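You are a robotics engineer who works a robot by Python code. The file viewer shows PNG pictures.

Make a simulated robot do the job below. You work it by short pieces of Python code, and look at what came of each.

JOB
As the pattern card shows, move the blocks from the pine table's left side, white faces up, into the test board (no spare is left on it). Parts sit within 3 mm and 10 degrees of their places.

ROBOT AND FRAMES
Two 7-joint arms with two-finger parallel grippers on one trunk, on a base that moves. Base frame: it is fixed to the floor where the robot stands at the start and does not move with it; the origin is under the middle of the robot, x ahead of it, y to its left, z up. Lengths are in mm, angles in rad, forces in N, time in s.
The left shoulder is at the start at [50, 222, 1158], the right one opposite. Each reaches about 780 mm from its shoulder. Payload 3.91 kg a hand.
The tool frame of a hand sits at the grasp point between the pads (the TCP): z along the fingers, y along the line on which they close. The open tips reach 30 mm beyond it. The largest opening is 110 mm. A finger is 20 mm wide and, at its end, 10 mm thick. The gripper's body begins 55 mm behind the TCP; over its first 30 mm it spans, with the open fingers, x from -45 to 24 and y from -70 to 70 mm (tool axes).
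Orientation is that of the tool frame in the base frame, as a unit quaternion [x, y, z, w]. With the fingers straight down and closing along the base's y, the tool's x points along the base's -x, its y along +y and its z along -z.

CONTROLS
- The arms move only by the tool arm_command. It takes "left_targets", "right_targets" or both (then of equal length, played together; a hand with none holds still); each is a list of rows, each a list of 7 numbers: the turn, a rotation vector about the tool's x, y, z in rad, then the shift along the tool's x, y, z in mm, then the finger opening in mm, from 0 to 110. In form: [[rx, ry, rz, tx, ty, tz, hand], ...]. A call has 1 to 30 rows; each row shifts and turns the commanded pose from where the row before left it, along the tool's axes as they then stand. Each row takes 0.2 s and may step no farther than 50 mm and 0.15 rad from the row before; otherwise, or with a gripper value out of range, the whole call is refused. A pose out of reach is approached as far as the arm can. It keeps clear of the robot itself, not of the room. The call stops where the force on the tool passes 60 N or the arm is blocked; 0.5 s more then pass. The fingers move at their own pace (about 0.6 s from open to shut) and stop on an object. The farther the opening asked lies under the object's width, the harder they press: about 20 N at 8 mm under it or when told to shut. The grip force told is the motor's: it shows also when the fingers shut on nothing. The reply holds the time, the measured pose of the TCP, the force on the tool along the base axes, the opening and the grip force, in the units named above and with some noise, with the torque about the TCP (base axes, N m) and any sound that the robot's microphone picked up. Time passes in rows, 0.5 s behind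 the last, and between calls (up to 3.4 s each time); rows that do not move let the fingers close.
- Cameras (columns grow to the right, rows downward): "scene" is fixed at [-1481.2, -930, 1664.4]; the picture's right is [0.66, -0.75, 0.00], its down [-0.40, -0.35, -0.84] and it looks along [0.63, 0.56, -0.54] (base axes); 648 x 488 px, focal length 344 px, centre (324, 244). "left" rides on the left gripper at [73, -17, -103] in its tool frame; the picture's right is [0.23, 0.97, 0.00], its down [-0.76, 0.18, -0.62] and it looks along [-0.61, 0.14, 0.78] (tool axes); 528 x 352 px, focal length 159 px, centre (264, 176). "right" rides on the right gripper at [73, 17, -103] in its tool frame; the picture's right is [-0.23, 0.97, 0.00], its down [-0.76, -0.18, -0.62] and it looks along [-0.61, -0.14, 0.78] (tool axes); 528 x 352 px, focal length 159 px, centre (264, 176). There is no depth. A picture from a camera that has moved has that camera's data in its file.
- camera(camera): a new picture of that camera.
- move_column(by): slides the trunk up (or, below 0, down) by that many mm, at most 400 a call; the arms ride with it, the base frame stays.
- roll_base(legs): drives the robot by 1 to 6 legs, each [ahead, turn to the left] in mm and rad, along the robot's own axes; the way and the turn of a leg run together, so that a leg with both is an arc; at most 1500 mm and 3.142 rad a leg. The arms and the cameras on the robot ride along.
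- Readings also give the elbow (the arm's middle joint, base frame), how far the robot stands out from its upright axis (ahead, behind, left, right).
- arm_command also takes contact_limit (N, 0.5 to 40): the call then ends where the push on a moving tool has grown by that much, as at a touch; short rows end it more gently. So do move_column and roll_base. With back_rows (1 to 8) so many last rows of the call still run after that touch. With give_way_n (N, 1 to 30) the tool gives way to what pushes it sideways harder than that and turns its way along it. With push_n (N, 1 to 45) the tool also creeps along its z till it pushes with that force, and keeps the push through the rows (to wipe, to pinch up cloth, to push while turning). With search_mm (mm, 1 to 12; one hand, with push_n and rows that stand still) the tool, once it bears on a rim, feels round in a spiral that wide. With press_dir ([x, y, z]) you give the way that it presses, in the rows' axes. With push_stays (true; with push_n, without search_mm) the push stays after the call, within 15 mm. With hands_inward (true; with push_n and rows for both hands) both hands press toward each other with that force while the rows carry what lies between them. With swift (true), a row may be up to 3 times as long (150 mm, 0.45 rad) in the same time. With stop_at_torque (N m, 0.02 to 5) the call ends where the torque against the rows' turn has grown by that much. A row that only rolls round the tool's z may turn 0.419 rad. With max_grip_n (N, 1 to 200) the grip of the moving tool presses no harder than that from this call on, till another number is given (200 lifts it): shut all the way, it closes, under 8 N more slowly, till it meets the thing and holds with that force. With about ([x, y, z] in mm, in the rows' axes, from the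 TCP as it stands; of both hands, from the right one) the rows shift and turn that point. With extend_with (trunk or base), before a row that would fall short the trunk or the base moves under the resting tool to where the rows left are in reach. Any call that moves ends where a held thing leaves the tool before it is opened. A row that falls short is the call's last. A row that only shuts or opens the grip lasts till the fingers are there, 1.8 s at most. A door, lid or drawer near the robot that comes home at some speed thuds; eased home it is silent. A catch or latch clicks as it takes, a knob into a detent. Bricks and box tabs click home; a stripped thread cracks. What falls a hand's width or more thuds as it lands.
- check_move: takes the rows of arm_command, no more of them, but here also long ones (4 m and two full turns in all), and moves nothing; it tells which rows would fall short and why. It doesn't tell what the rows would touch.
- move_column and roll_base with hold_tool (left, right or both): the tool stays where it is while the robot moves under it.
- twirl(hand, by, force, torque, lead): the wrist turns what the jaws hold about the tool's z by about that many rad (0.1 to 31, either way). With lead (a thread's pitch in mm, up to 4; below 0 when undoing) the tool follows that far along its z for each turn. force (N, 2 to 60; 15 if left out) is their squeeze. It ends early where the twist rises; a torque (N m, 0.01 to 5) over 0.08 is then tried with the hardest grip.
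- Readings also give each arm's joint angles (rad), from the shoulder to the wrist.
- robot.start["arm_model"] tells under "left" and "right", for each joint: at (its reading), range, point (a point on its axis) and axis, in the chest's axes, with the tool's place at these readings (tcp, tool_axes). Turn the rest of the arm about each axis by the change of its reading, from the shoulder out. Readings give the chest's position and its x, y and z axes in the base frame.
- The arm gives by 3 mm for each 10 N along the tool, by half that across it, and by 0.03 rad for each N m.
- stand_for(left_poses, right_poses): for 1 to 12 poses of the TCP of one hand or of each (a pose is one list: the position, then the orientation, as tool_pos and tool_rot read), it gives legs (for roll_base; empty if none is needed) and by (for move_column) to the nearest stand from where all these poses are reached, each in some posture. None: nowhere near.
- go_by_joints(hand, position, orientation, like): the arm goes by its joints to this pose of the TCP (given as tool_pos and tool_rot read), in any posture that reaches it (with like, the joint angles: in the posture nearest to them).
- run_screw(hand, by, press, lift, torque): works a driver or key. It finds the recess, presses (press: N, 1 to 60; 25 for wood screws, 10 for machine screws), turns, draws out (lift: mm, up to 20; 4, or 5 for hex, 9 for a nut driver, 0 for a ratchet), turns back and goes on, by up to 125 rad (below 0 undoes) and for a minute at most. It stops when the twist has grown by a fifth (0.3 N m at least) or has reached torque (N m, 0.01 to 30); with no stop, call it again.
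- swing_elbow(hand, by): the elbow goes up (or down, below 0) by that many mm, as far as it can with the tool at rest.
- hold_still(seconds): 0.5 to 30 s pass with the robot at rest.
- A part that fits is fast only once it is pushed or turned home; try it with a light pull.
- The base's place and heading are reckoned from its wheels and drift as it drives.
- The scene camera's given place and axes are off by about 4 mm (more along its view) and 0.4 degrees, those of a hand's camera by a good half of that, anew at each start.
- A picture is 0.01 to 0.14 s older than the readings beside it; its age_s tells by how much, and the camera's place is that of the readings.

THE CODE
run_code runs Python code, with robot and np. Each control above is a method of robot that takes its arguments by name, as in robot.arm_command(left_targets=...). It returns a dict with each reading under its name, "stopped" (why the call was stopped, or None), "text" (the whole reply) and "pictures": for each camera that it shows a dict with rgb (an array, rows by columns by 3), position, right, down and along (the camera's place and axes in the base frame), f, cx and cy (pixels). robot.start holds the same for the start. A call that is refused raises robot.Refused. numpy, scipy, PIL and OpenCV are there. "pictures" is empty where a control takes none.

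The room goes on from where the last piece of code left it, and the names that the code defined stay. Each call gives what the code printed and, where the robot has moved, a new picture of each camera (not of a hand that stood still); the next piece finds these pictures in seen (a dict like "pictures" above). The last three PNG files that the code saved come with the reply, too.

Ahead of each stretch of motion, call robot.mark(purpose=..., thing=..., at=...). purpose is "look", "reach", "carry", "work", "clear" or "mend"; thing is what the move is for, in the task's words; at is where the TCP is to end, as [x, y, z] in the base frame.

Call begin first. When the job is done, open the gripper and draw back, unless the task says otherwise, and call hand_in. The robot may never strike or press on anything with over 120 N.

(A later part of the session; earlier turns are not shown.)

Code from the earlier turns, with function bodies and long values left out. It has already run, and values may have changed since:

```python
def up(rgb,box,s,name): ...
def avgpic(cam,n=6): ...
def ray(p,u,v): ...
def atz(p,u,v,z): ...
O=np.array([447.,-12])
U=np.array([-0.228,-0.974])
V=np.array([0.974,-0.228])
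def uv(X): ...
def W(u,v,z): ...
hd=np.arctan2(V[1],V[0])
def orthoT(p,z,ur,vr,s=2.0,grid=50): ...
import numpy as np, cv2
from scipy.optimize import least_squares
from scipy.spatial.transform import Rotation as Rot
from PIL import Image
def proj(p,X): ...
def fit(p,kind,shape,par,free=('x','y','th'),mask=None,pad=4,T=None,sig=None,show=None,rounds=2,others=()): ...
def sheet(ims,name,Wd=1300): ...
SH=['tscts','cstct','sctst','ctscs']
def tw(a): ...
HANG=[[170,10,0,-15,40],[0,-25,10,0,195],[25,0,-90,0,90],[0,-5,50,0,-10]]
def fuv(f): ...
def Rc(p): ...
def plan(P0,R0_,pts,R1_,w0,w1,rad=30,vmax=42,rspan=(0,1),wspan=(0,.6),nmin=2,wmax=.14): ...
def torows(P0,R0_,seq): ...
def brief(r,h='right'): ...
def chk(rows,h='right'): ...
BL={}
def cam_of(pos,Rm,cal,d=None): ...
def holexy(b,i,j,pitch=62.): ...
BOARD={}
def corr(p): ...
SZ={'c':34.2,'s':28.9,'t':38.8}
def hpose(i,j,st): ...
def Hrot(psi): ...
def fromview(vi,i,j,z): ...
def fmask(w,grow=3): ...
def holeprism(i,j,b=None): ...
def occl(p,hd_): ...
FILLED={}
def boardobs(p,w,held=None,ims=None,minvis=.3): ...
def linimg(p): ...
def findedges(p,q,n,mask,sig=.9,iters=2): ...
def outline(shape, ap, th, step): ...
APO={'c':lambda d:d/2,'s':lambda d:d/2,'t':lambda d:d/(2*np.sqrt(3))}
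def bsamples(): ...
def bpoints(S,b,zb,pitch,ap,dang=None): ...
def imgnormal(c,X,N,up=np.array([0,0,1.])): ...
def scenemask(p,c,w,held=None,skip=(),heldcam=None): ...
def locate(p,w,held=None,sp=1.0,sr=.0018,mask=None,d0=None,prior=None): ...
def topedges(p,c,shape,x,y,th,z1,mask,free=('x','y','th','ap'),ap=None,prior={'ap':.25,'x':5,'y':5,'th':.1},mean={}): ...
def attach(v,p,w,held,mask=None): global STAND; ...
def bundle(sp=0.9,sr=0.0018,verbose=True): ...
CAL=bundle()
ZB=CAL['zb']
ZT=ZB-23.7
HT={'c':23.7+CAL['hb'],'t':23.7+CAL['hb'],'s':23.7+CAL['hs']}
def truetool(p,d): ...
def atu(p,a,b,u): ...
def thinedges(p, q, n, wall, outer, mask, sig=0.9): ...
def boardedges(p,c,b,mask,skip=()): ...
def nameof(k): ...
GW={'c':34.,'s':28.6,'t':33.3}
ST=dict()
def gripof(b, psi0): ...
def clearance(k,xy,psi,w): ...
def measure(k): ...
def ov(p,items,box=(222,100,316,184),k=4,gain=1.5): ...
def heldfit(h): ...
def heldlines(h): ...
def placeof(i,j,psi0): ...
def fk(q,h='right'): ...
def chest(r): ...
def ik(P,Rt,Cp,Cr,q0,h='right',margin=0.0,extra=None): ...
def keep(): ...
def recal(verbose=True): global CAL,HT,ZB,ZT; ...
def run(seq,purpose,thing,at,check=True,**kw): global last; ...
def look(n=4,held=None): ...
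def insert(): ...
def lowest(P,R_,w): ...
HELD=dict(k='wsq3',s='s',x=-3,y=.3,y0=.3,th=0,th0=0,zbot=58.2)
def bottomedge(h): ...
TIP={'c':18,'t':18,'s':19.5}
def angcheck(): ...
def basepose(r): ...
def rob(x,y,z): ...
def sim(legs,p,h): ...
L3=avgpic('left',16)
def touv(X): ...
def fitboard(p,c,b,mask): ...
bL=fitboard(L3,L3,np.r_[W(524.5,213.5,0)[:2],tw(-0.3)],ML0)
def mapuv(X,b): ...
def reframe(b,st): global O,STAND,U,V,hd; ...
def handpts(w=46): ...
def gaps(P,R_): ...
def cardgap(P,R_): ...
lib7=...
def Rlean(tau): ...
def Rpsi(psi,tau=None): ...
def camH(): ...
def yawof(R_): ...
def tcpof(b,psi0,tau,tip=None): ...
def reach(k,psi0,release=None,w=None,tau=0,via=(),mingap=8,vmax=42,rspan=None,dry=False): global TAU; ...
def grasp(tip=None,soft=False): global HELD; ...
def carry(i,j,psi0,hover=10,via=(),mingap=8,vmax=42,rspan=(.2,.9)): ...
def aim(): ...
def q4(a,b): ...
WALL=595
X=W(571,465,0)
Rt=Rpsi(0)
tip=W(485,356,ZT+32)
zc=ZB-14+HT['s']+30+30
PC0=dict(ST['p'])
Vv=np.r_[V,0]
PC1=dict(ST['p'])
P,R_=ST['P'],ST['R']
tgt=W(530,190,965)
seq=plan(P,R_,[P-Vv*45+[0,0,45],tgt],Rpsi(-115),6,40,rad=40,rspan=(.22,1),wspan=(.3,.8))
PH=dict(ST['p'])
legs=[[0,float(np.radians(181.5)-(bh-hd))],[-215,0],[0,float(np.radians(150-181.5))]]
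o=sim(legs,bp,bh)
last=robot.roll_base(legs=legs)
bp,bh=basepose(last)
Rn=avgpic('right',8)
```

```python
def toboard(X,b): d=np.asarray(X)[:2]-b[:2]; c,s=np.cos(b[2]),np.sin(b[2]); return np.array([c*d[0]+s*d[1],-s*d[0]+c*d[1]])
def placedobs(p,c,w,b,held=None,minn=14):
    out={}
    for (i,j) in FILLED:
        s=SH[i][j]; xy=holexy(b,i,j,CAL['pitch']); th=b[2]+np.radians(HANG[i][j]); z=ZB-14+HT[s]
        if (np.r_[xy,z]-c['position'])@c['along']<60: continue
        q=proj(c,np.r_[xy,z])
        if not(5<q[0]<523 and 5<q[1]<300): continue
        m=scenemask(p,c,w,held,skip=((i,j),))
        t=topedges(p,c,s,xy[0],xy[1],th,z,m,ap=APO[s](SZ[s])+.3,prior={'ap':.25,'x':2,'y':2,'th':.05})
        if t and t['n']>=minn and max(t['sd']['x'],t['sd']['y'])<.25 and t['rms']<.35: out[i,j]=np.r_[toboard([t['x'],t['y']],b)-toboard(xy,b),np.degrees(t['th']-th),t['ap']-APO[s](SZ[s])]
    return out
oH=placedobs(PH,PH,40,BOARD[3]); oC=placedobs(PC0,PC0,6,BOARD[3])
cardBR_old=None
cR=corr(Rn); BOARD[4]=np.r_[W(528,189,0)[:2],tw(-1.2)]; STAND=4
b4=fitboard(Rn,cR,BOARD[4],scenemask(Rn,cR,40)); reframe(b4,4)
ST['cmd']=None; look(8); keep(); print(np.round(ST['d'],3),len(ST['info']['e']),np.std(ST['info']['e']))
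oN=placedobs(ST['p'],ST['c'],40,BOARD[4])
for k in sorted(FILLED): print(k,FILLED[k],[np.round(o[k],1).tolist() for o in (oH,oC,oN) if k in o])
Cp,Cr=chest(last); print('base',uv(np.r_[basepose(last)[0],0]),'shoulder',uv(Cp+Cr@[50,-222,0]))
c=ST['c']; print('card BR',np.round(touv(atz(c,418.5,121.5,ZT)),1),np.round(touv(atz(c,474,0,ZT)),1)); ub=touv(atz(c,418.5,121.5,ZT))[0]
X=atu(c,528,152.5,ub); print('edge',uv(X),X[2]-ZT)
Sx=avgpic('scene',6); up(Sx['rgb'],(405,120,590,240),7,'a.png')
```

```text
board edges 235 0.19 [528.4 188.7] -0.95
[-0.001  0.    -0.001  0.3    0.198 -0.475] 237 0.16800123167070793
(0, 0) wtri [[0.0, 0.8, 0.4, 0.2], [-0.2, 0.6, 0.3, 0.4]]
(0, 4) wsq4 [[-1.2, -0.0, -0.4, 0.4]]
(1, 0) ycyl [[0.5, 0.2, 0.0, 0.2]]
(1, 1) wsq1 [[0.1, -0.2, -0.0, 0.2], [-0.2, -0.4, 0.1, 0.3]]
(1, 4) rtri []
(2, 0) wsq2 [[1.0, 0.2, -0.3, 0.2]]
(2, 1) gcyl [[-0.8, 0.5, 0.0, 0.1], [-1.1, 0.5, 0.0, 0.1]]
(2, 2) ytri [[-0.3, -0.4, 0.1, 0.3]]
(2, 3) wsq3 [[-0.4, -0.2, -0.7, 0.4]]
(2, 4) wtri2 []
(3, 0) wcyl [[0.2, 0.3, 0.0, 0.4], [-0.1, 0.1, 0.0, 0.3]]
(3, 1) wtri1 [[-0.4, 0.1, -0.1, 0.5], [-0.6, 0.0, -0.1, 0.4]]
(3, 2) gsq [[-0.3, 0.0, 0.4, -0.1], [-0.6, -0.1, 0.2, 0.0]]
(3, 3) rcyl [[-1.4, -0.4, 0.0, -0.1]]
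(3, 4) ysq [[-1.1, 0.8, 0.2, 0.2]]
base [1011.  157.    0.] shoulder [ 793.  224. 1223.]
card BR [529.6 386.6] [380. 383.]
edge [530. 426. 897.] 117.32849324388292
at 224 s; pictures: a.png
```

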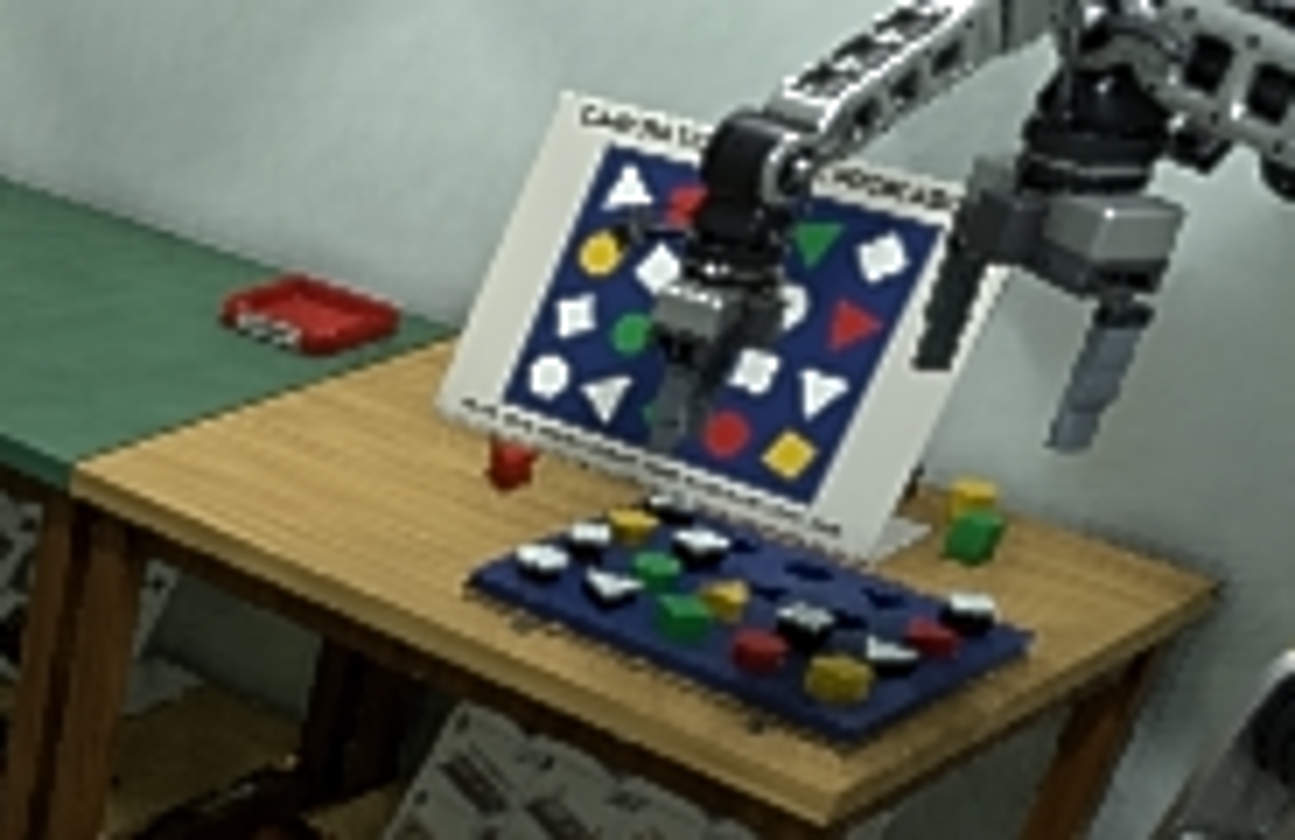

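```python
def s7(a,b): return np.array([405+a/7,120+b/7])
bc=lambda x,y:np.r_[BOARD[4][:2]+np.array([[np.cos(BOARD[4][2]),-np.sin(BOARD[4][2])],[np.sin(BOARD[4][2]),np.cos(BOARD[4][2])]])@[x,y],ZB]
KP=[(bc(-162,-131),s7(468,577)),(bc(162,-131),s7(848,722)),(bc(162,131),s7(1034,637)),(W(529.6,385,ZT),s7(866,561)),(W(717,590,ZT),s7(1221,585)),(W(248,284,ZT+32),s7(510,445))]
KP=KP[:5]
f=lambda d:np.r_[np.concatenate([proj(cam_of(Sx['position'],Rc(Sx),np.zeros(6),d),X)-q for X,q in KP])/.4,d[:3]/.01,d[3:]/25]
s=least_squares(f,np.zeros(6),x_scale=[.01]*3+[10]*3); cS=cam_of(Sx['position'],Rc(Sx),np.zeros(6),s.x); print(np.round(s.fun*.4,1))
BLc=atz(cS,*s7(435,411),ZT); print('card BL',uv(BLc)); TL=atu(cS,*s7(565,90),touv(BLc)[0]); print('TL',uv(TL),TL[2]-ZT)
TR=atu(cS,440+905/8,125+193/8,529); print('TR (before the push)',uv(TR),TR[2]-ZT)
for nm,px in {'tray front l':(220,318),'tray front r':(312,357),'tray back r':(402,330),'table FL':(72,467),'rtri2':(510,486)}.items(): print(nm,uv(atz(cS,*s7(*px),ZT)))
def Rcard(sig,lean=18.5):
    l=np.radians(lean); e=np.sin(l)*np.r_[V,0]+np.cos(l)*np.array([0,0,1.]); uu=np.r_[U,0]; s_=np.radians(sig)
    z=-e*np.cos(s_)-uu*np.sin(s_); x=e*np.sin(s_)-uu*np.cos(s_); return Rot.from_matrix(np.stack([x,np.cross(z,x),z],1)),e
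Cp,Cr=chest(last); q0=np.array(last['right_joint angles'])
for sig in (25,35):
    Rg,e=Rcard(sig)
    for nm,tip in (('grip',W(322,480,ZT+286)-e*30),('lift',W(322,480,ZT+346)-e*30),('park hi',W(130,235,ZT+346)-e*30),('park',W(130,235,ZT+286)-e*30)):
        Pt=tip-Rg.apply([0,0,30]); q,err=ik(Pt,Rg,Cp,Cr,q0); wr=Pt-Rg.apply([0,0,190]); print(sig,nm,round(err,1),np.round(q,2),'wrist',uv(wr),round(np.linalg.norm(wr-(Cp+Cr@[50,-222,0]))))
```

```text
[-1.8 -4.   4.8 -0.4  0.8  1.  -5.8  0.   0.1  2.2  5.6  3.3 12.1 -2.2  6.9  4.9]
card BL [148. 444. 780.]
TL [ 148.  340. 1301.] 521.276698064323
TR (before the push) [ 529.  205. 1294.] 514.06470637392
tray front l [-177.  529.  780.]
tray front r [-27. 492. 780.]
tray back r [-16. 683. 780.]
table FL [ 17. -92. 780.]
rtri2 [298. 302. 780.]
25 grip 0.0 [ 1.47  2.38 -1.58  1.31 -1.14  1.08 -0.04] wrist [ 415.  534. 1226.] 489
25 lift 0.0 [ 1.4   2.38 -1.4   1.29 -1.14  1.22 -0.  ] wrist [ 415.  534. 1286.] 493
25 park hi 0.0 [ 1.36  1.35 -0.67  0.5  -1.96  1.37  0.17] wrist [ 223.  289. 1286.] 577
25 park 0.0 [ 0.98  1.38 -0.59  0.56 -1.73  1.21  0.19] wrist [ 223.  289. 1226.] 574
35 grip 0.0 [ 1.52  2.49 -1.63  1.48 -1.2   0.86  0.  ] wrist [ 448.  528. 1208.] 460
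35 lift 0.0 [ 1.47  2.49 -1.45  1.47 -1.21  1.02  0.06] wrist [ 448.  528. 1268.] 462
35 park hi 0.0 [ 0.5   1.66 -0.47  0.93 -1.49  0.97  0.45] wrist [ 256.  283. 1268.] 542
35 park 0.0 [ 0.47  1.65 -0.68  0.94 -1.33  0.77  0.44] wrist [ 256.  283. 1208.] 540
at 224 s; pictures: none, as the robot has not moved
```

```python
def scam(d): c_=cam_of(Sx['position'],Rc(Sx),np.zeros(6),d); c_.update(f=Sx['f'],cx=Sx['cx'],cy=Sx['cy']); return c_
f=lambda d:np.r_[np.concatenate([proj(scam(d),X)-q for X,q in KP])/.4,d[:3]/.02,d[3:]/50]
s=least_squares(f,np.zeros(6),x_scale=[.01]*3+[10]*3); cS=scam(s.x); print(np.round(s.fun*.4,1))
BLc=atz(cS,*s7(435,411),ZT); print('card BL',uv(BLc)); 
for u_ in (touv(BLc)[0],100): TL=atu(cS,*s7(565,90),u_); print('TL',uv(TL),TL[2]-ZT)
TR=atu(cS,440+905/8,125+193/8,529); print('TR (before the push)',uv(TR),TR[2]-ZT)
for nm,px in {'tray front l':(220,318),'tray front r':(312,357),'tray back r':(402,330),'table FL':(72,467),'rtri2':(510,486)}.items(): print(nm,uv(atz(cS,*s7(*px),ZT)))
# the card's top right corner and right edge in the left picture taken beside the table
def mapX(X): return np.r_[mapuv(X,bL),X[2]-ZT]
for nm,(a,b) in {'BR':(730,713),'TR':(255,58)}.items():
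    px=(528-a/7,230-b/7); d=ray(L3,*px); print(nm,[np.round(mapX(L3['position']+d*(z+ZT-L3['position'][2])/d[2]),1) for z in ((0,) if nm=='BR' else (276,286,296))])
```

```text
[-0.1 -0.6  0.2  0.5 -0.5 -0.7  0.5  1.  -0.1 -0.3  0.2  0.  -0.2  0.  -0.   0. ]
card BL [ 90. 401. 780.]
TL [  90.  498. 1074.] 294.59203675109507
TL [ 100.  481. 1079.] 299.21047304587046
TR (before the push) [ 529.  468. 1077.] 297.4017764755281
tray front l [-212.  449.  780.]
tray front r [-77. 429. 780.]
tray back r [-73. 572. 780.]
table FL [-24.  10. 780.]
rtri2 [244. 297. 780.]
BR [array([516.7, 373.8,   0. ])]
TR [array([488.9, 475.2, 276. ]), array([515.4, 467.8, 286. ]), array([541.8, 460.3, 296. ])]
at 224 s; pictures: none, as the robot has not moved
```

```python
Rg,e=Rcard(30,17.6); edge=W(307,476,ZT+293)
gC=edge-e*34-Rg.apply([0,0,30]); hov=gC+e*(34+32)
P,R_=ST['P'],ST['R']
seq=plan(P,R_,[W(415,290,hov[2]+25),hov+e*28,hov],Rg,40,54,rad=70,rspan=(0,.8))
print([np.round(gaps(a,b)).tolist() for a,b,_ in seq]); print(chk(torows(P,R_,seq+[(gC+e*30,Rg,54),(gC,Rg,54)])))
run(seq,'reach','pattern card',gC); look(6); PK=dict(ST['p']); PK.update(ST['c'])
Q=np.array([W(200,476,ZT+293),W(400,476,ZT+293)])
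Image.fromarray(ov(PK,[(PK,Q,(255,0,255))],box=(100,0,440,230),k=4,gain=1.1)).save('a.png')
```

```text
[[254.0, 412.0], [248.0, 402.0], [239.0, 387.0], [225.0, 364.0], [209.0, 333.0], [191.0, 300.0], [173.0, 268.0], [152.0, 233.0], [124.0, 194.0], [99.0, 152.0], [75.0, 110.0], [43.0, 70.0], [43.0, 35.0], [40.0, 9.0], [40.0, -7.0], [41.0, -10.0], [37.0, -10.0]]
True
t 228.1 uvz [ 323.1  494.8 1129.2] psi -99.6 tilt [-28.61 -15.  ] w 53.5 grip 0.0 F [0.4, 0.2, -0.2] q [ 1.42  2.38 -1.4   1.26 -1.16  1.16 -0.04] elbow [ 704.  509. 1260.] stopped None
  seen - commanded [-0.1 -0.7  0.4] 12
at 228 s; pictures: scene, right, a.png
```

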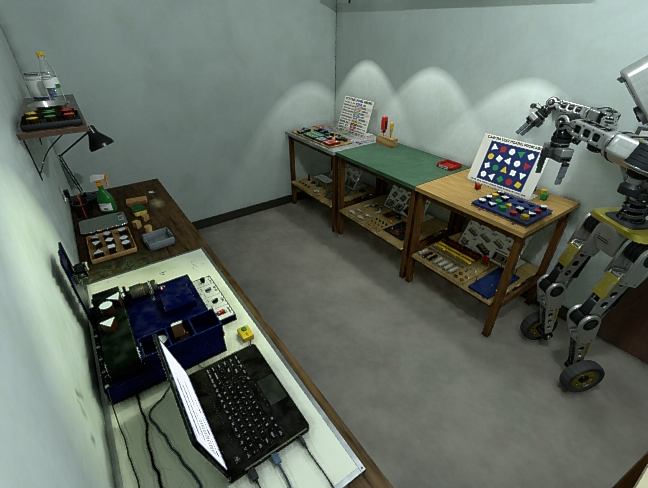

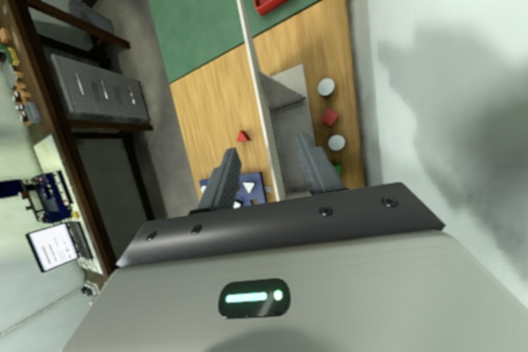

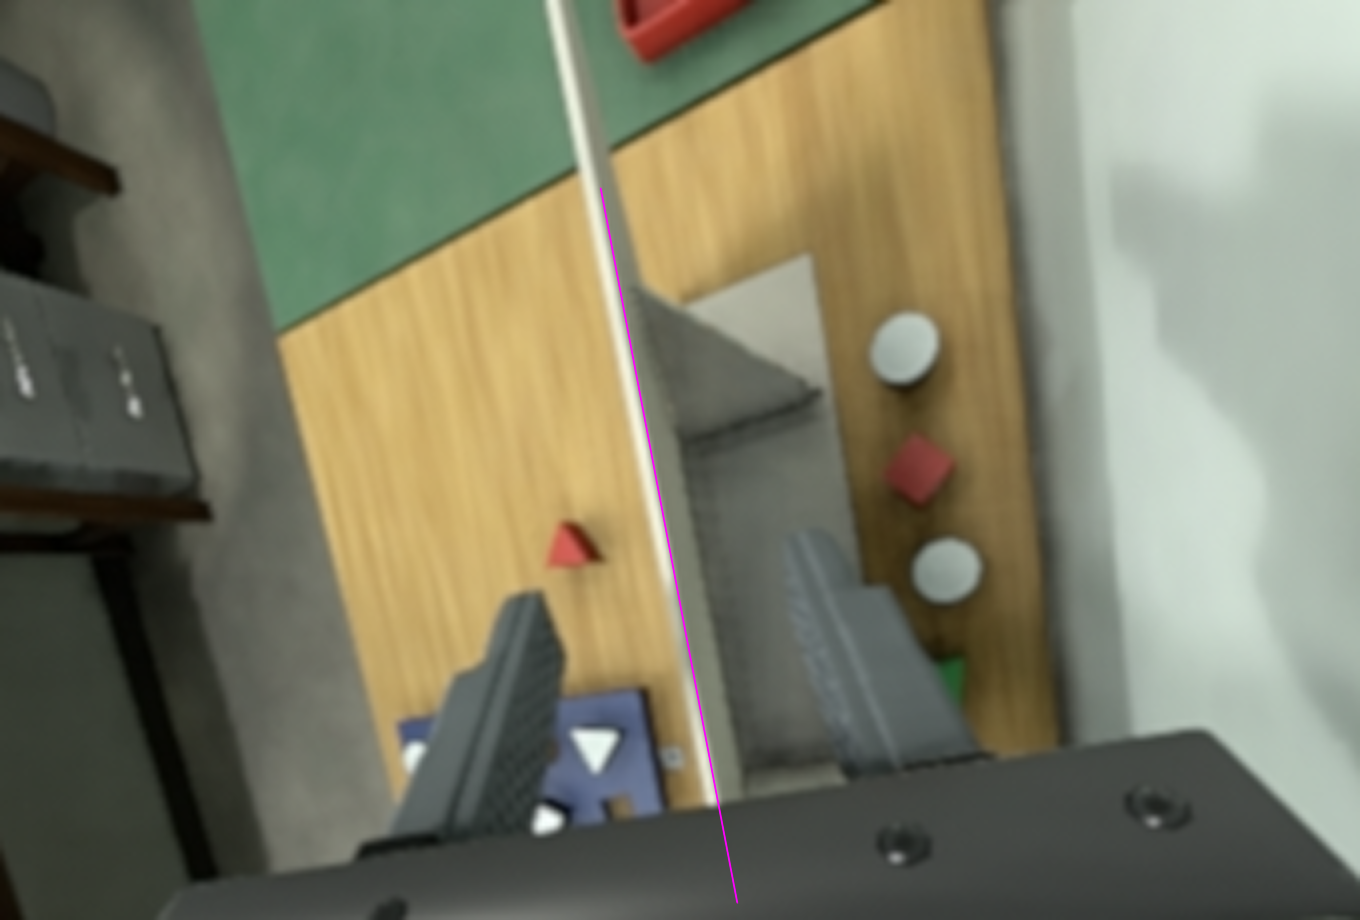

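```python
ims=[]
for k in ('wcylA','rsq','wcylB','rtri2'):
    b=BL[k]; s=b['shape']
    f=fit(PK,'block',s,dict(x=b['x'],y=b['y'],th=b['th'],size=SZ[s],z0=ZT,z1=ZT+HT[s]),mask=fmask(53.5),pad=3,rounds=3,show=ims)
    print(k,np.round(fuv(f),1),round(np.degrees(f['th']-tw(0)),1),round(f['rms'],1)); b.update(x=f['x'],y=f['y'],th=f['th'])
def k4(a,b): return (100+a/4,b/4)
for nm,px in {'foot BL':(810,254),'back a':(995,100),'back b':(1055,700),'tray':(648,63),'rib':(820,395)}.items(): print(nm,np.round(touv(atz(PK,*k4(*px),ZT)),1))
P,R_=ST['P'],ST['R']; gC2=gC+Rg.apply([0,-2.3,0])
seq=plan(P,R_,[gC2+e*36,gC2],Rg,54,30,rad=15,vmax=16,wspan=(.2,.8))+[(gC2,Rg,30),(gC2,Rg,12),(gC2,Rg,0)]
run(seq,'reach','pattern card',gC2); print(last['right_ft_torque']); look(4); PK2=dict(ST['p']); PK2.update(ST['c'])
sheet(ims,'a.png')
```

```text
wcylA [188.3 537.9] -0.7 3.0
rsq [257.6 536.3] 42.3 3.0
wcylB [319.2 544.6] -0.7 2.2
rtri2 [249.3 285.5] -5.2 4.8
foot BL [105.6 490.6]
back a [ 68.6 600. ]
back b [412.4 596.5]
tray [-46.1 407.6]
rib [190.3 483.6]
t 230.3 uvz [ 323.2  473.2 1065.7] psi -99.9 tilt [-28.71 -15.02] w 2.9 grip 20.0 F [0.3, 1.0, 0.9] q [ 1.5   2.39 -1.59  1.37 -1.2   0.99  0.  ] elbow [ 706.  511. 1235.] stopped None
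[0.03, 0.13, 0.14]
  seen - commanded [ 0.5 -1.  -1.1] 33
at 230 s; pictures: scene, right, a.png
```

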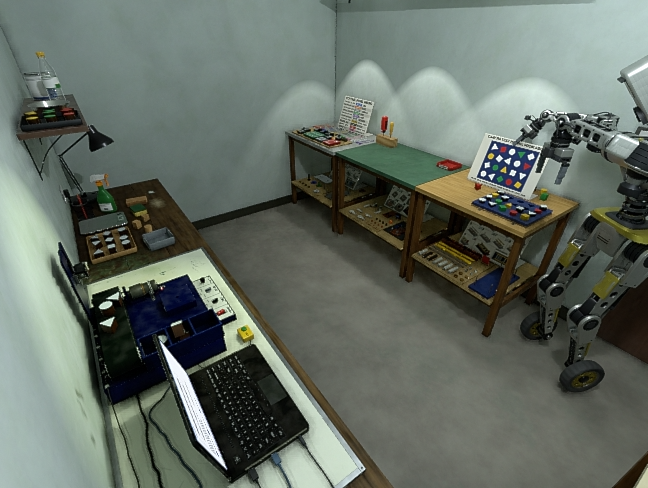

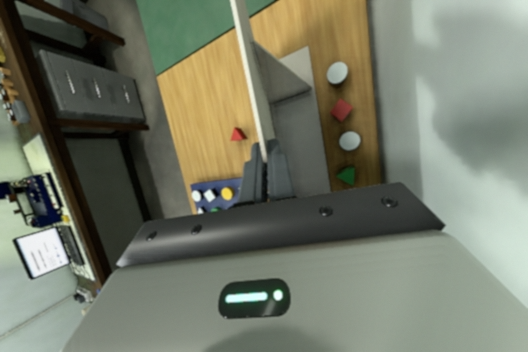

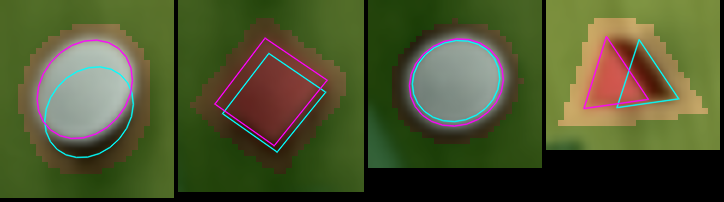

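```python
P,R_=ST['P'],ST['R']; GRIPC=dict(P=P.copy(),R=Rg,cmd=gC2.copy())
seq=plan(P,R_,[P+[0,0,20],P+[0,0,65]-Vv*10],Rg,0,0,rad=15,vmax=18)
run(seq,'carry','pattern card',P+np.r_[-190*U-248*V,0]); print(last['right_ft_torque']); look(4); PK3=dict(ST['p']); PK3.update(ST['c'])
Sx=avgpic('scene',4); up(Sx['rgb'],(425,100,590,240),6,'a.png')
Image.fromarray(np.concatenate([ov(PK2,[],box=(200,0,380,210),k=3,gain=1),ov(PK3,[],box=(200,0,380,210),k=3,gain=1)],1)).save('b.png')
```

```text
t 232.0 uvz [ 322.2  465.  1131.6] psi -100.0 tilt [-28.62 -14.82] w 2.9 grip 20.3 F [0.3, -1.3, -2.5] q [ 1.37  2.39 -1.38  1.37 -1.17  1.11  0.08] elbow [ 704.  506. 1264.] stopped None
[-0.07, -0.11, 0.03]
  seen - commanded [ 1.5 -0.9  0.8] 21
at 232 s; pictures: scene, right, a.png, b.png
```

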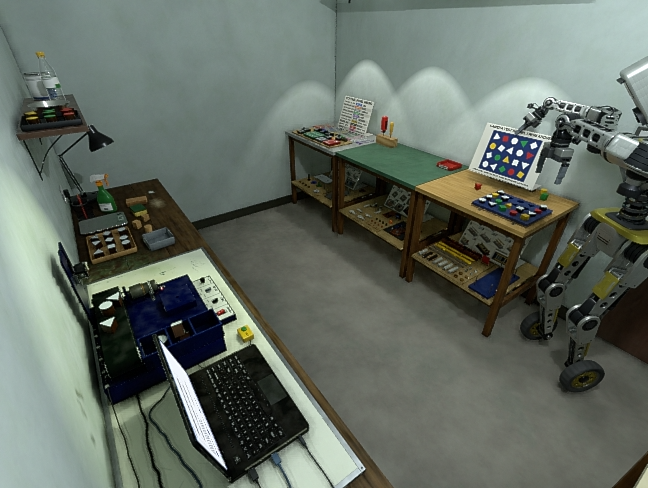

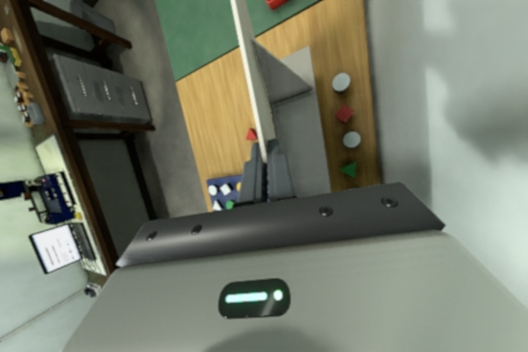

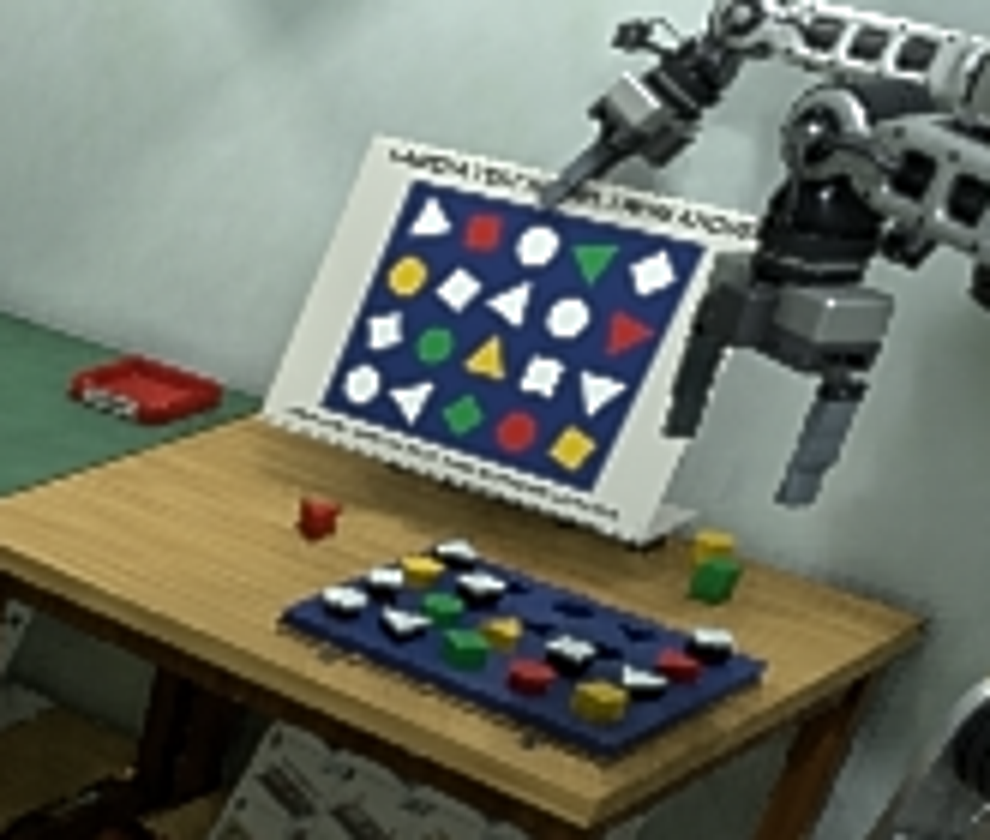

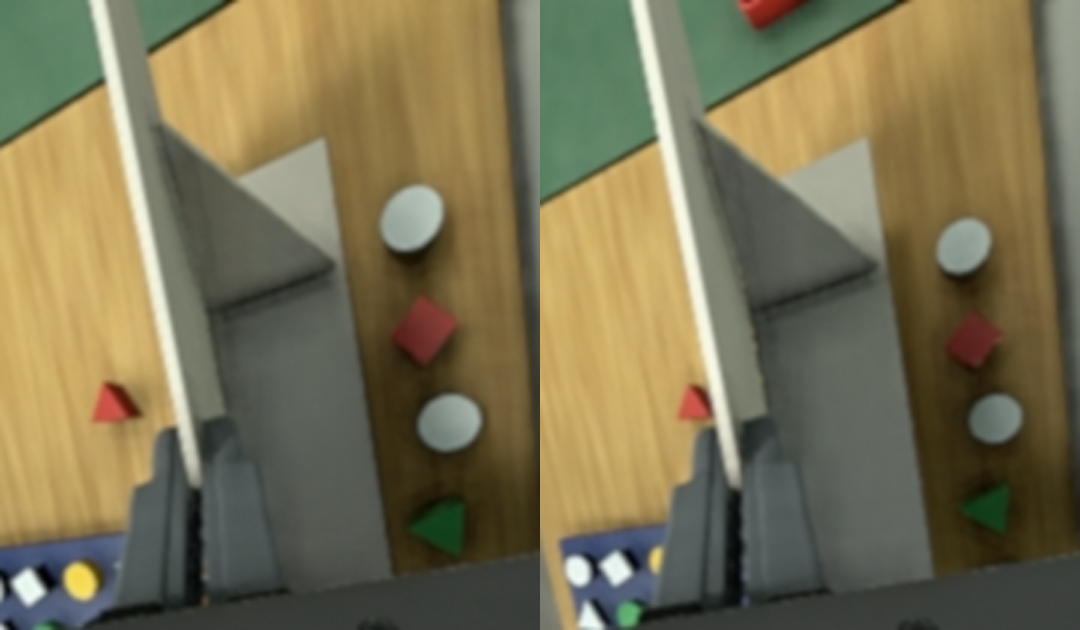

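```python
P,R_=ST['P'],ST['R']; park=GRIPC['P']+np.r_[-188*U-250*V,0]
seq=plan(P,R_,[np.r_[park[:2],P[2]],park+[0,0,12]],Rg,0,0,rad=22,vmax=30)
print(chk(torows(P,R_,seq+[(park-[0,0,4],Rg,0)])))
run(seq,'carry','pattern card',park); look(4)
Sx=avgpic('scene',3); up(Sx['rgb'],(400,110,590,240),6,'a.png')
```

```text
True
t 235.8 uvz [ 134.1  222.6 1075.3] psi -100.0 tilt [-28.75 -14.82] w 2.9 grip 20.1 F [0.3, 0.2, -2.2] q [ 1.    1.44 -0.76  0.69 -1.67  1.09  0.32] elbow [ 511.  327. 1209.] stopped None
  seen - commanded [ 0.6 -1.3 -0.7] None
at 236 s; pictures: scene, right, a.png
```

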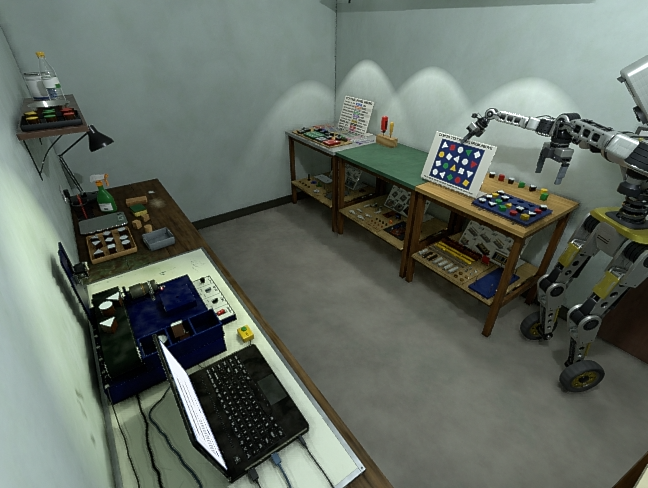

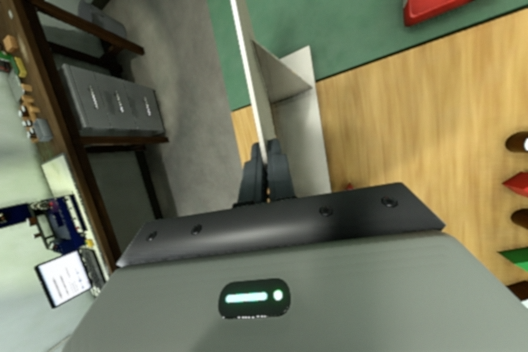

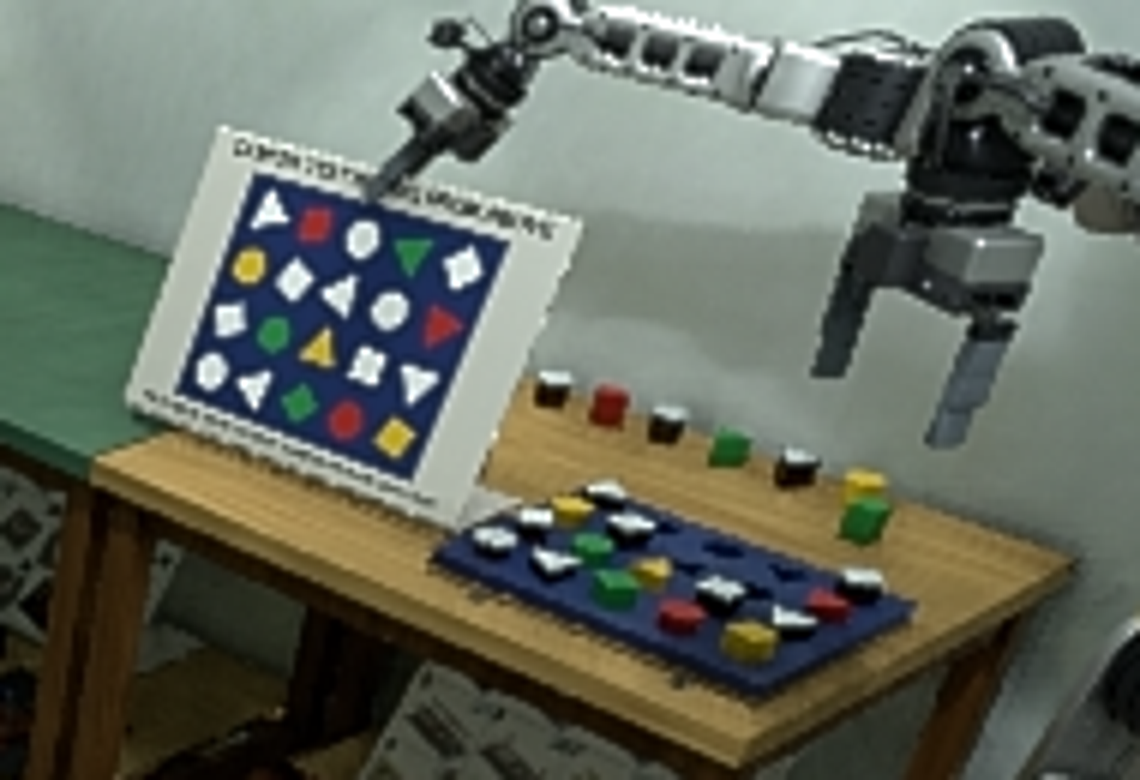

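```python
P,R_=ST['P'],ST['R']
seq=[(np.r_[park[:2],z],Rg,0) for z in np.linspace(P[2],park[2]-3,6)[1:]]
run(seq,'carry','pattern card',park,contact_limit=3.5); look(4); PARK=ST['P'].copy(); print(np.round(PARK-park,1),last['right_ft_torque'])
CARD=[-88,341,133]
def gaps(P,R_):
    Q=R_.apply(handpts())+P; u=(Q[:,:2]-O)@U; v=(Q[:,:2]-O)@V; h=Q[:,2]-ZT
    g=np.maximum.reduce([(CARD[2]+.32*h-v)*.95,CARD[0]-u,u-CARD[1],h-296,v-(CARD[2]+115)]); return g.min(),WALL-v.max(),h[:-4].min()
WALL=596
Cp,Cr=chest(last); sh=Cp+Cr@[50,-222,-90]; q0=np.array(last['right_joint angles'])
for k,ps,ta,(i,j),pp in (('wcylA',-122,-40,(0,2),-185),('rsq',-138,-32,(0,1),-171),('wcylB',-135,-28,(1,3),-205),('gtri',-99,-20,(0,3),-196),('gtri',-159,-26,(0,3),-256),('wtri3',-143,-26,(1,2),-231),('wtri3',-83,-15,(1,2),-171)):
    g,psi,xy=tcpof(BL[k],ps,ta); Rr=Rpsi(psi,ta); wr=g-Rr.apply([0,0,190])
    h2=np.r_[hpose(i,j,4)[0],g[2]+10]; R2_=Rpsi(pp,ta); w2=h2-R2_.apply([0,0,190])
    qa,ea=ik(g,Rr,Cp-[0,0,90],Cr,q0,margin=.05); qb,eb=ik(h2,R2_,Cp-[0,0,90],Cr,qa,margin=.05)
    print(k,round(psi),ta,clearance(k,xy,psi,48),np.round(gaps(g,Rr)),round(np.linalg.norm(wr-sh)),round(ea,1),np.round(qa,1),'| place',np.round(gaps(h2,R2_)),round(np.linalg.norm(w2+[0,0,60]-sh)),round(eb,1),np.round(qb,1))
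```

```text
t 237.6 uvz [ 135.3  223.3 1065.3] psi -99.8 tilt [-28.81 -15.21] w 2.9 grip 19.9 F [0.1, -1.0, -2.0] q [ 0.96  1.44 -0.76  0.69 -1.62  1.05  0.3 ] elbow [ 515.  325. 1205.] stopped stopped in row 5 (right hand): the force on the tool changed by as much as was asked; the commanded pose now lies on the row's line, as far along as the tool got
[-0.  -0.6 -0.1] [0.06, -0.01, 0.0]
wcylA -122 -40 {} [154.  20.  60.] 569 0.0 [ 0.2  1.6 -1.6  0.6 -0.7  0.3  0.5] | place [119. 288.  70.] 300 11.7 [-0.9  2.5 -0.5  2.1 -1.1  0.6  3. ]
rsq -138 -32 {'wcylB': 13.6} [142.  14.  73.] 533 0.0 [ 0.6  1.8 -1.8  1.  -1.2  0.5  1.2] | place [ 69. 276.  83.] 324 0.0 [ 0.4  1.8 -1.1  2.  -1.9  1.4  2.9]
wcylB -135 -28 {'rsq': 12.8} [164.  -2.  76.] 493 0.0 [ 0.6  2.  -1.9  1.3 -1.3  0.3  1.2] | place [149. 337.  86.] 268 22.8 [-0.8  2.5 -0.5  2.2 -0.7  0.5  3. ]
gtri -99 -20 {} [210.  12.  86.] 457 0.0 [ 1.   2.2 -2.1  1.5 -0.9  0.3  0. ] | place [169. 258.  96.] 230 0.0 [-0.2  2.2 -0.9  2.4  1.4 -0.7  0.4]
gtri -159 -26 {'wtri3': 10.6} [136.   9.  79.] 446 0.0 [ 0.5  2.1 -1.8  1.6 -1.5  0.5  1.9] | place [101. 264.  89.] 294 0.0 [-0.6  2.4 -0.9  2.2 -0.2  0.5  3. ]
wtri3 -143 -26 {} [171.  -0.  79.] 386 0.0 [-0.   2.1 -1.8  1.8 -0.5 -0.2  0.9] | place [ 57. 337.  89.] 344 0.0 [-0.8  2.5 -0.6  2.  -0.2  0.6  2.9]
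wtri3 -83 -15 {} [227.  -1.  91.] 434 0.0 [ 0.9  2.4 -2.2  1.6 -0.6  0.4 -0.6] | place [126. 303. 101.] 271 0.0 [-0.1  2.  -0.8  2.3  1.4 -0.9 -0.1]
at 238 s; pictures: scene, right
```

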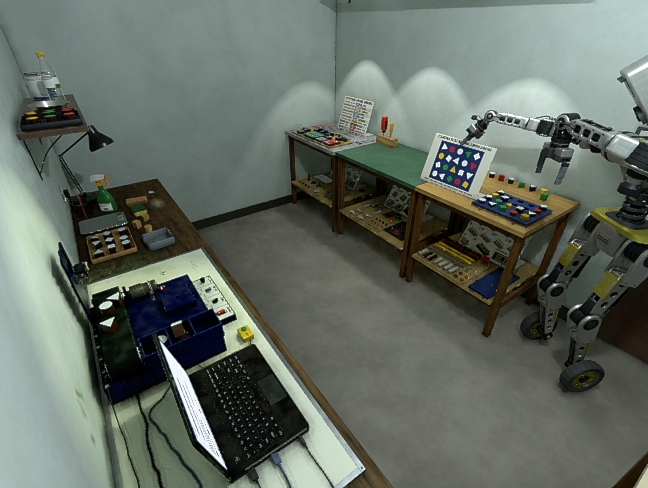

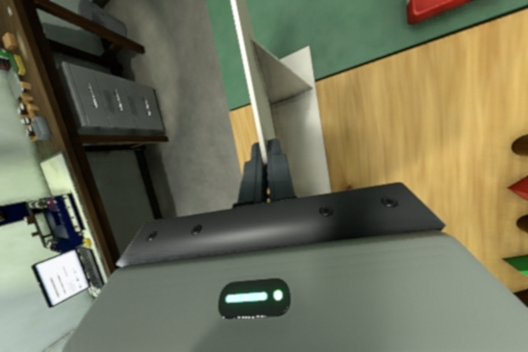

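```python
P,R_=ST['P'],ST['R']; k='wcylA'; TAU=-40.
g,psi,xy=tcpof(BL[k],-122,TAU); hovz=g[2]+HT['c']-TIP['c']+24; tgt=np.r_[g[:2],hovz+100]
seq=[(P,R_,30)]+plan(P,R_,[P+e*75,W(175,400,1110),tgt],Rpsi(psi),30,50,rad=50,rspan=(.25,1),wspan=(0,.3))
gp=np.array([gaps(a,b) for a,b,_ in seq]); print(np.round(gp[:,:2]).tolist())
assert gp[:,1].min()>8
run(seq,'reach',nameof(k),g)
last=robot.move_column(by=-100); brief(last); ST['cmd']=None
ST.update(k=k,psi=psi,wopen=50,thing=nameof(k)); look(6); SHOW=[]; measure(k)
SHOW.append(ov(ST['p'],[],box=(120,0,420,220),k=3,gain=1.2)); sheet(SHOW,'a.png')
g,psi,xy=tcpof(BL[k],-122,TAU); print(np.round(g-ST['P'],1),chk(torows(ST['P'],ST['R'],[(g,Rpsi(psi),50)])))
```

```text
[[-4.0, 262.0], [-3.0, 261.0], [1.0, 257.0], [9.0, 249.0], [28.0, 228.0], [32.0, 197.0], [43.0, 171.0], [74.0, 149.0], [92.0, 121.0], [116.0, 96.0], [133.0, 74.0], [150.0, 53.0], [156.0, 37.0], [156.0, 27.0], [155.0, 22.0], [154.0, 20.0]]
t 241.3 uvz [199.  531.  967.2] psi -122.1 tilt [-31.22  19.34] w 50.0 grip 0.1 F [0.4, -0.4, 0.0] q [ 0.89  1.75 -1.89  0.76 -1.19  0.44  0.74] elbow [ 553.  399. 1239.] stopped None
t 243.1 uvz [199.9 532.2 867.7] psi -121.9 tilt [-31.15  19.37] w 50.0 grip 0.0 F [-0.1, 0.3, -0.2] q [ 0.94  1.75 -1.92  0.75 -1.2   0.45  0.74] elbow [ 549.  400. 1141.] stopped None
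measure wcylA area [ 1.63 -0.96  0.    5.65] edge [ 1.4  -1.14  0.   17.36 57.    0.06]
[  0.9  -1.1 -40.1] True
at 243 s; pictures: scene, right, left, a.png
```

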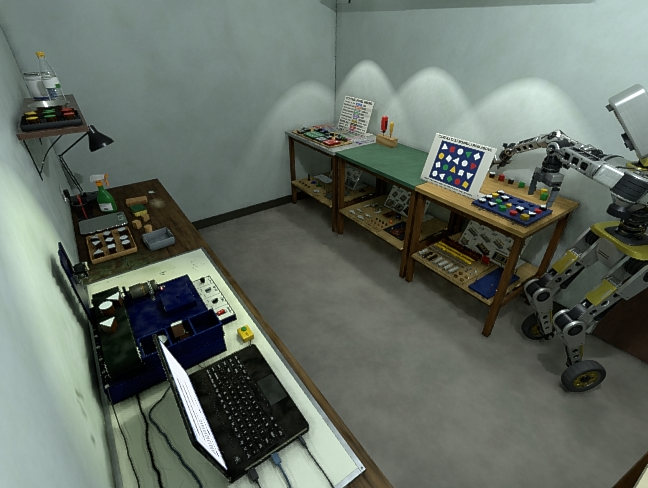

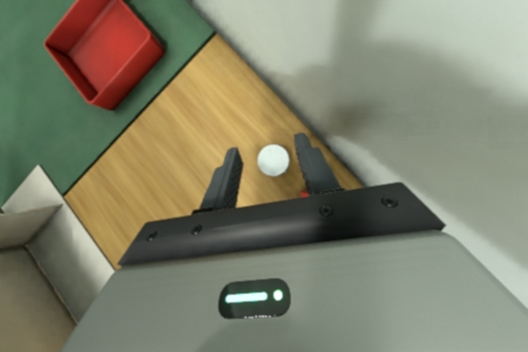

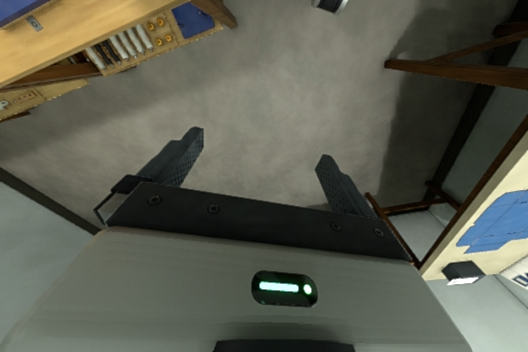

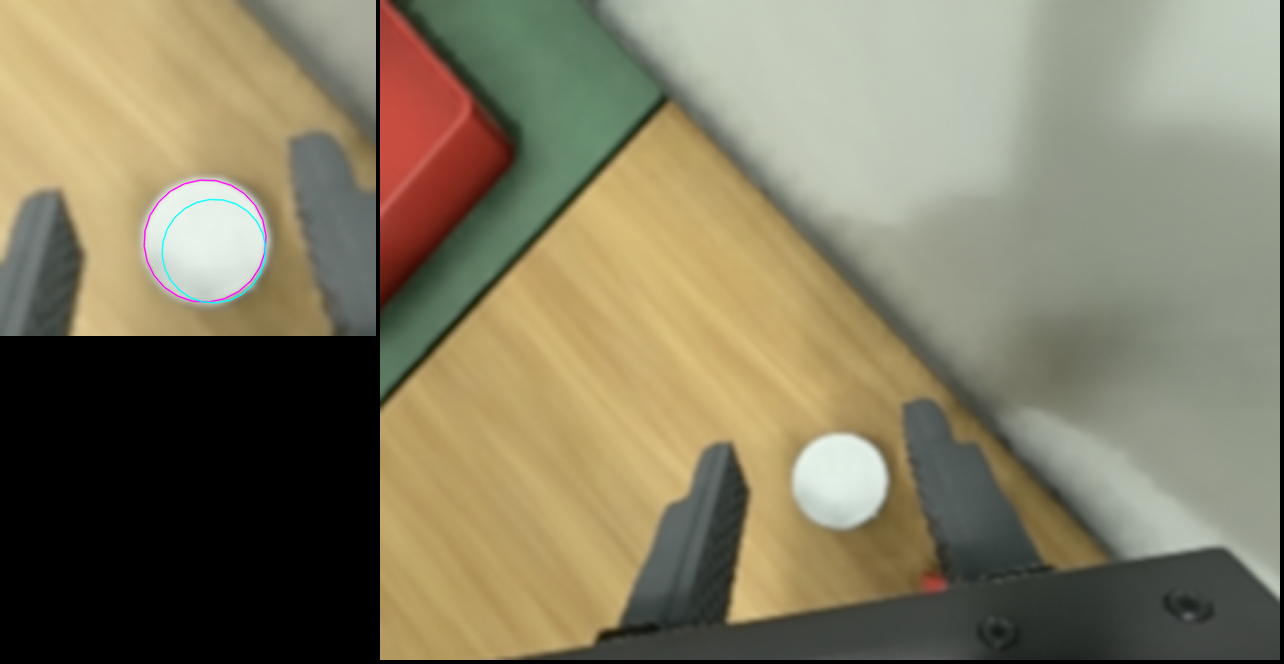

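```python
lib7b=lib7.replace("print('card, wall gap',np.round(g))\n    if g.min()<mingap","print('card, wall gap, body height',np.round(g))\n    if g[:2].min()<mingap")
_t=TAU; exec(lib7b); TAU=_t
def carry(i,j,psi0,hover=10,via=(),mingap=8,vmax=42,rspan=(.2,.9)):
    h=HELD; P,R_=ST['P'],ST['R']; xy,psi=placeof(i,j,psi0); w=GW[h['s']]-10
    tgt=np.r_[xy,ZB+hover+h['zbot']]; zc=ZB-14+HT['s']+h['zbot']+24; print('carry to',(i,j),'psi',round(psi,1))
    seq=plan(P,R_,([np.r_[P[:2],zc]] if P[2]<zc-8 else [])+[W(*a,zc) for a in via]+[np.r_[xy,zc],tgt],Rpsi(psi),w,w,rad=20 if not via else 30,vmax=vmax,rspan=rspan)
    g=np.min([gaps(a,b_) for a,b_,_ in seq+[(tgt-[0,0,25],Rpsi(psi),0)]],0); print('card, wall gap, body height',np.round(g))
    if g[:2].min()<mingap: raise Exception('card or wall')
    if not chk(torows(P,R_,seq+[(tgt-[0,0,25],Rpsi(psi),w)])): raise Exception('out of reach')
    run(seq,'carry',nameof(h['k']),tgt-[0,0,hover+14],check=False); ST.update(hole=(i,j),psi=psi)
SHOW=[]
try:
    grasp()
    robot.mark(purpose='carry',thing='white round block',at=[float(a) for a in np.r_[hpose(0,2,4)[0],838]])
    last=robot.move_column(by=100); brief(last); assert not last['stopped']; ST['cmd']=None; look(held=HELD)
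    carry(0,2,-140,rspan=(.1,.9)); aim()
finally: sheet(SHOW,'a.png')
```

```text
seen - commanded [0. 0. 0.] None
measure wcylA area [0.22 0.17 0.   5.47] edge [ 0.   -0.    0.   17.36 57.    0.06]
shift [ 0.9 -1.1] psi -122 gaps [156.  19.  60.]
t 244.8 uvz [198.6 532.9 827.9] psi -121.7 tilt [-31.36  19.81] w 33.7 grip 19.7 F [-0.4, 0.8, 0.9] q [ 0.95  1.62 -2.2   0.64 -0.85  0.34  0.6 ] elbow [ 537.  375. 1114.] stopped None
  seen - commanded [-0.9  1.6  0.7] None
zbot 47.2 planned x -12.6
held [-12.01   0.04   0.    17.43  30.     0.13] 0.071 0.109
t 246.6 uvz [198.2 532.1 926. ] psi -121.7 tilt [-31.36  19.81] w 33.7 grip 19.8 F [-0.5, 0.2, 0.2] q [ 0.89  1.62 -2.15  0.64 -0.84  0.34  0.6 ] elbow [ 537.  379. 1212.] stopped None
carry to (0, 2) psi -140
card, wall gap, body height [55. 24. 69.]
t 250.2 uvz [532.4 269.6 864.2] psi -139.9 tilt [-23.64  28.05] w 33.7 grip 19.9 F [0.2, 0.9, -0.8] q [ 0.74  1.59 -1.76  2.27 -2.51  1.53  2.96] elbow [ 533.  365. 1208.] stopped None
  seen - commanded [-0.6  2.   2. ] 121
held [-11.85   0.15   0.    17.49  33.     0.39] 0.073 0.113
aim: need [0.18 1.94] dpsi -0.03 height 12.0 edges (121, 0.63, array([0.31, 0.48, 0.4 ])) d [-0.6  1.7 -0.9] bottom (-1.55, 2)
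at 250 s; pictures: scene, right, left, a.png
```

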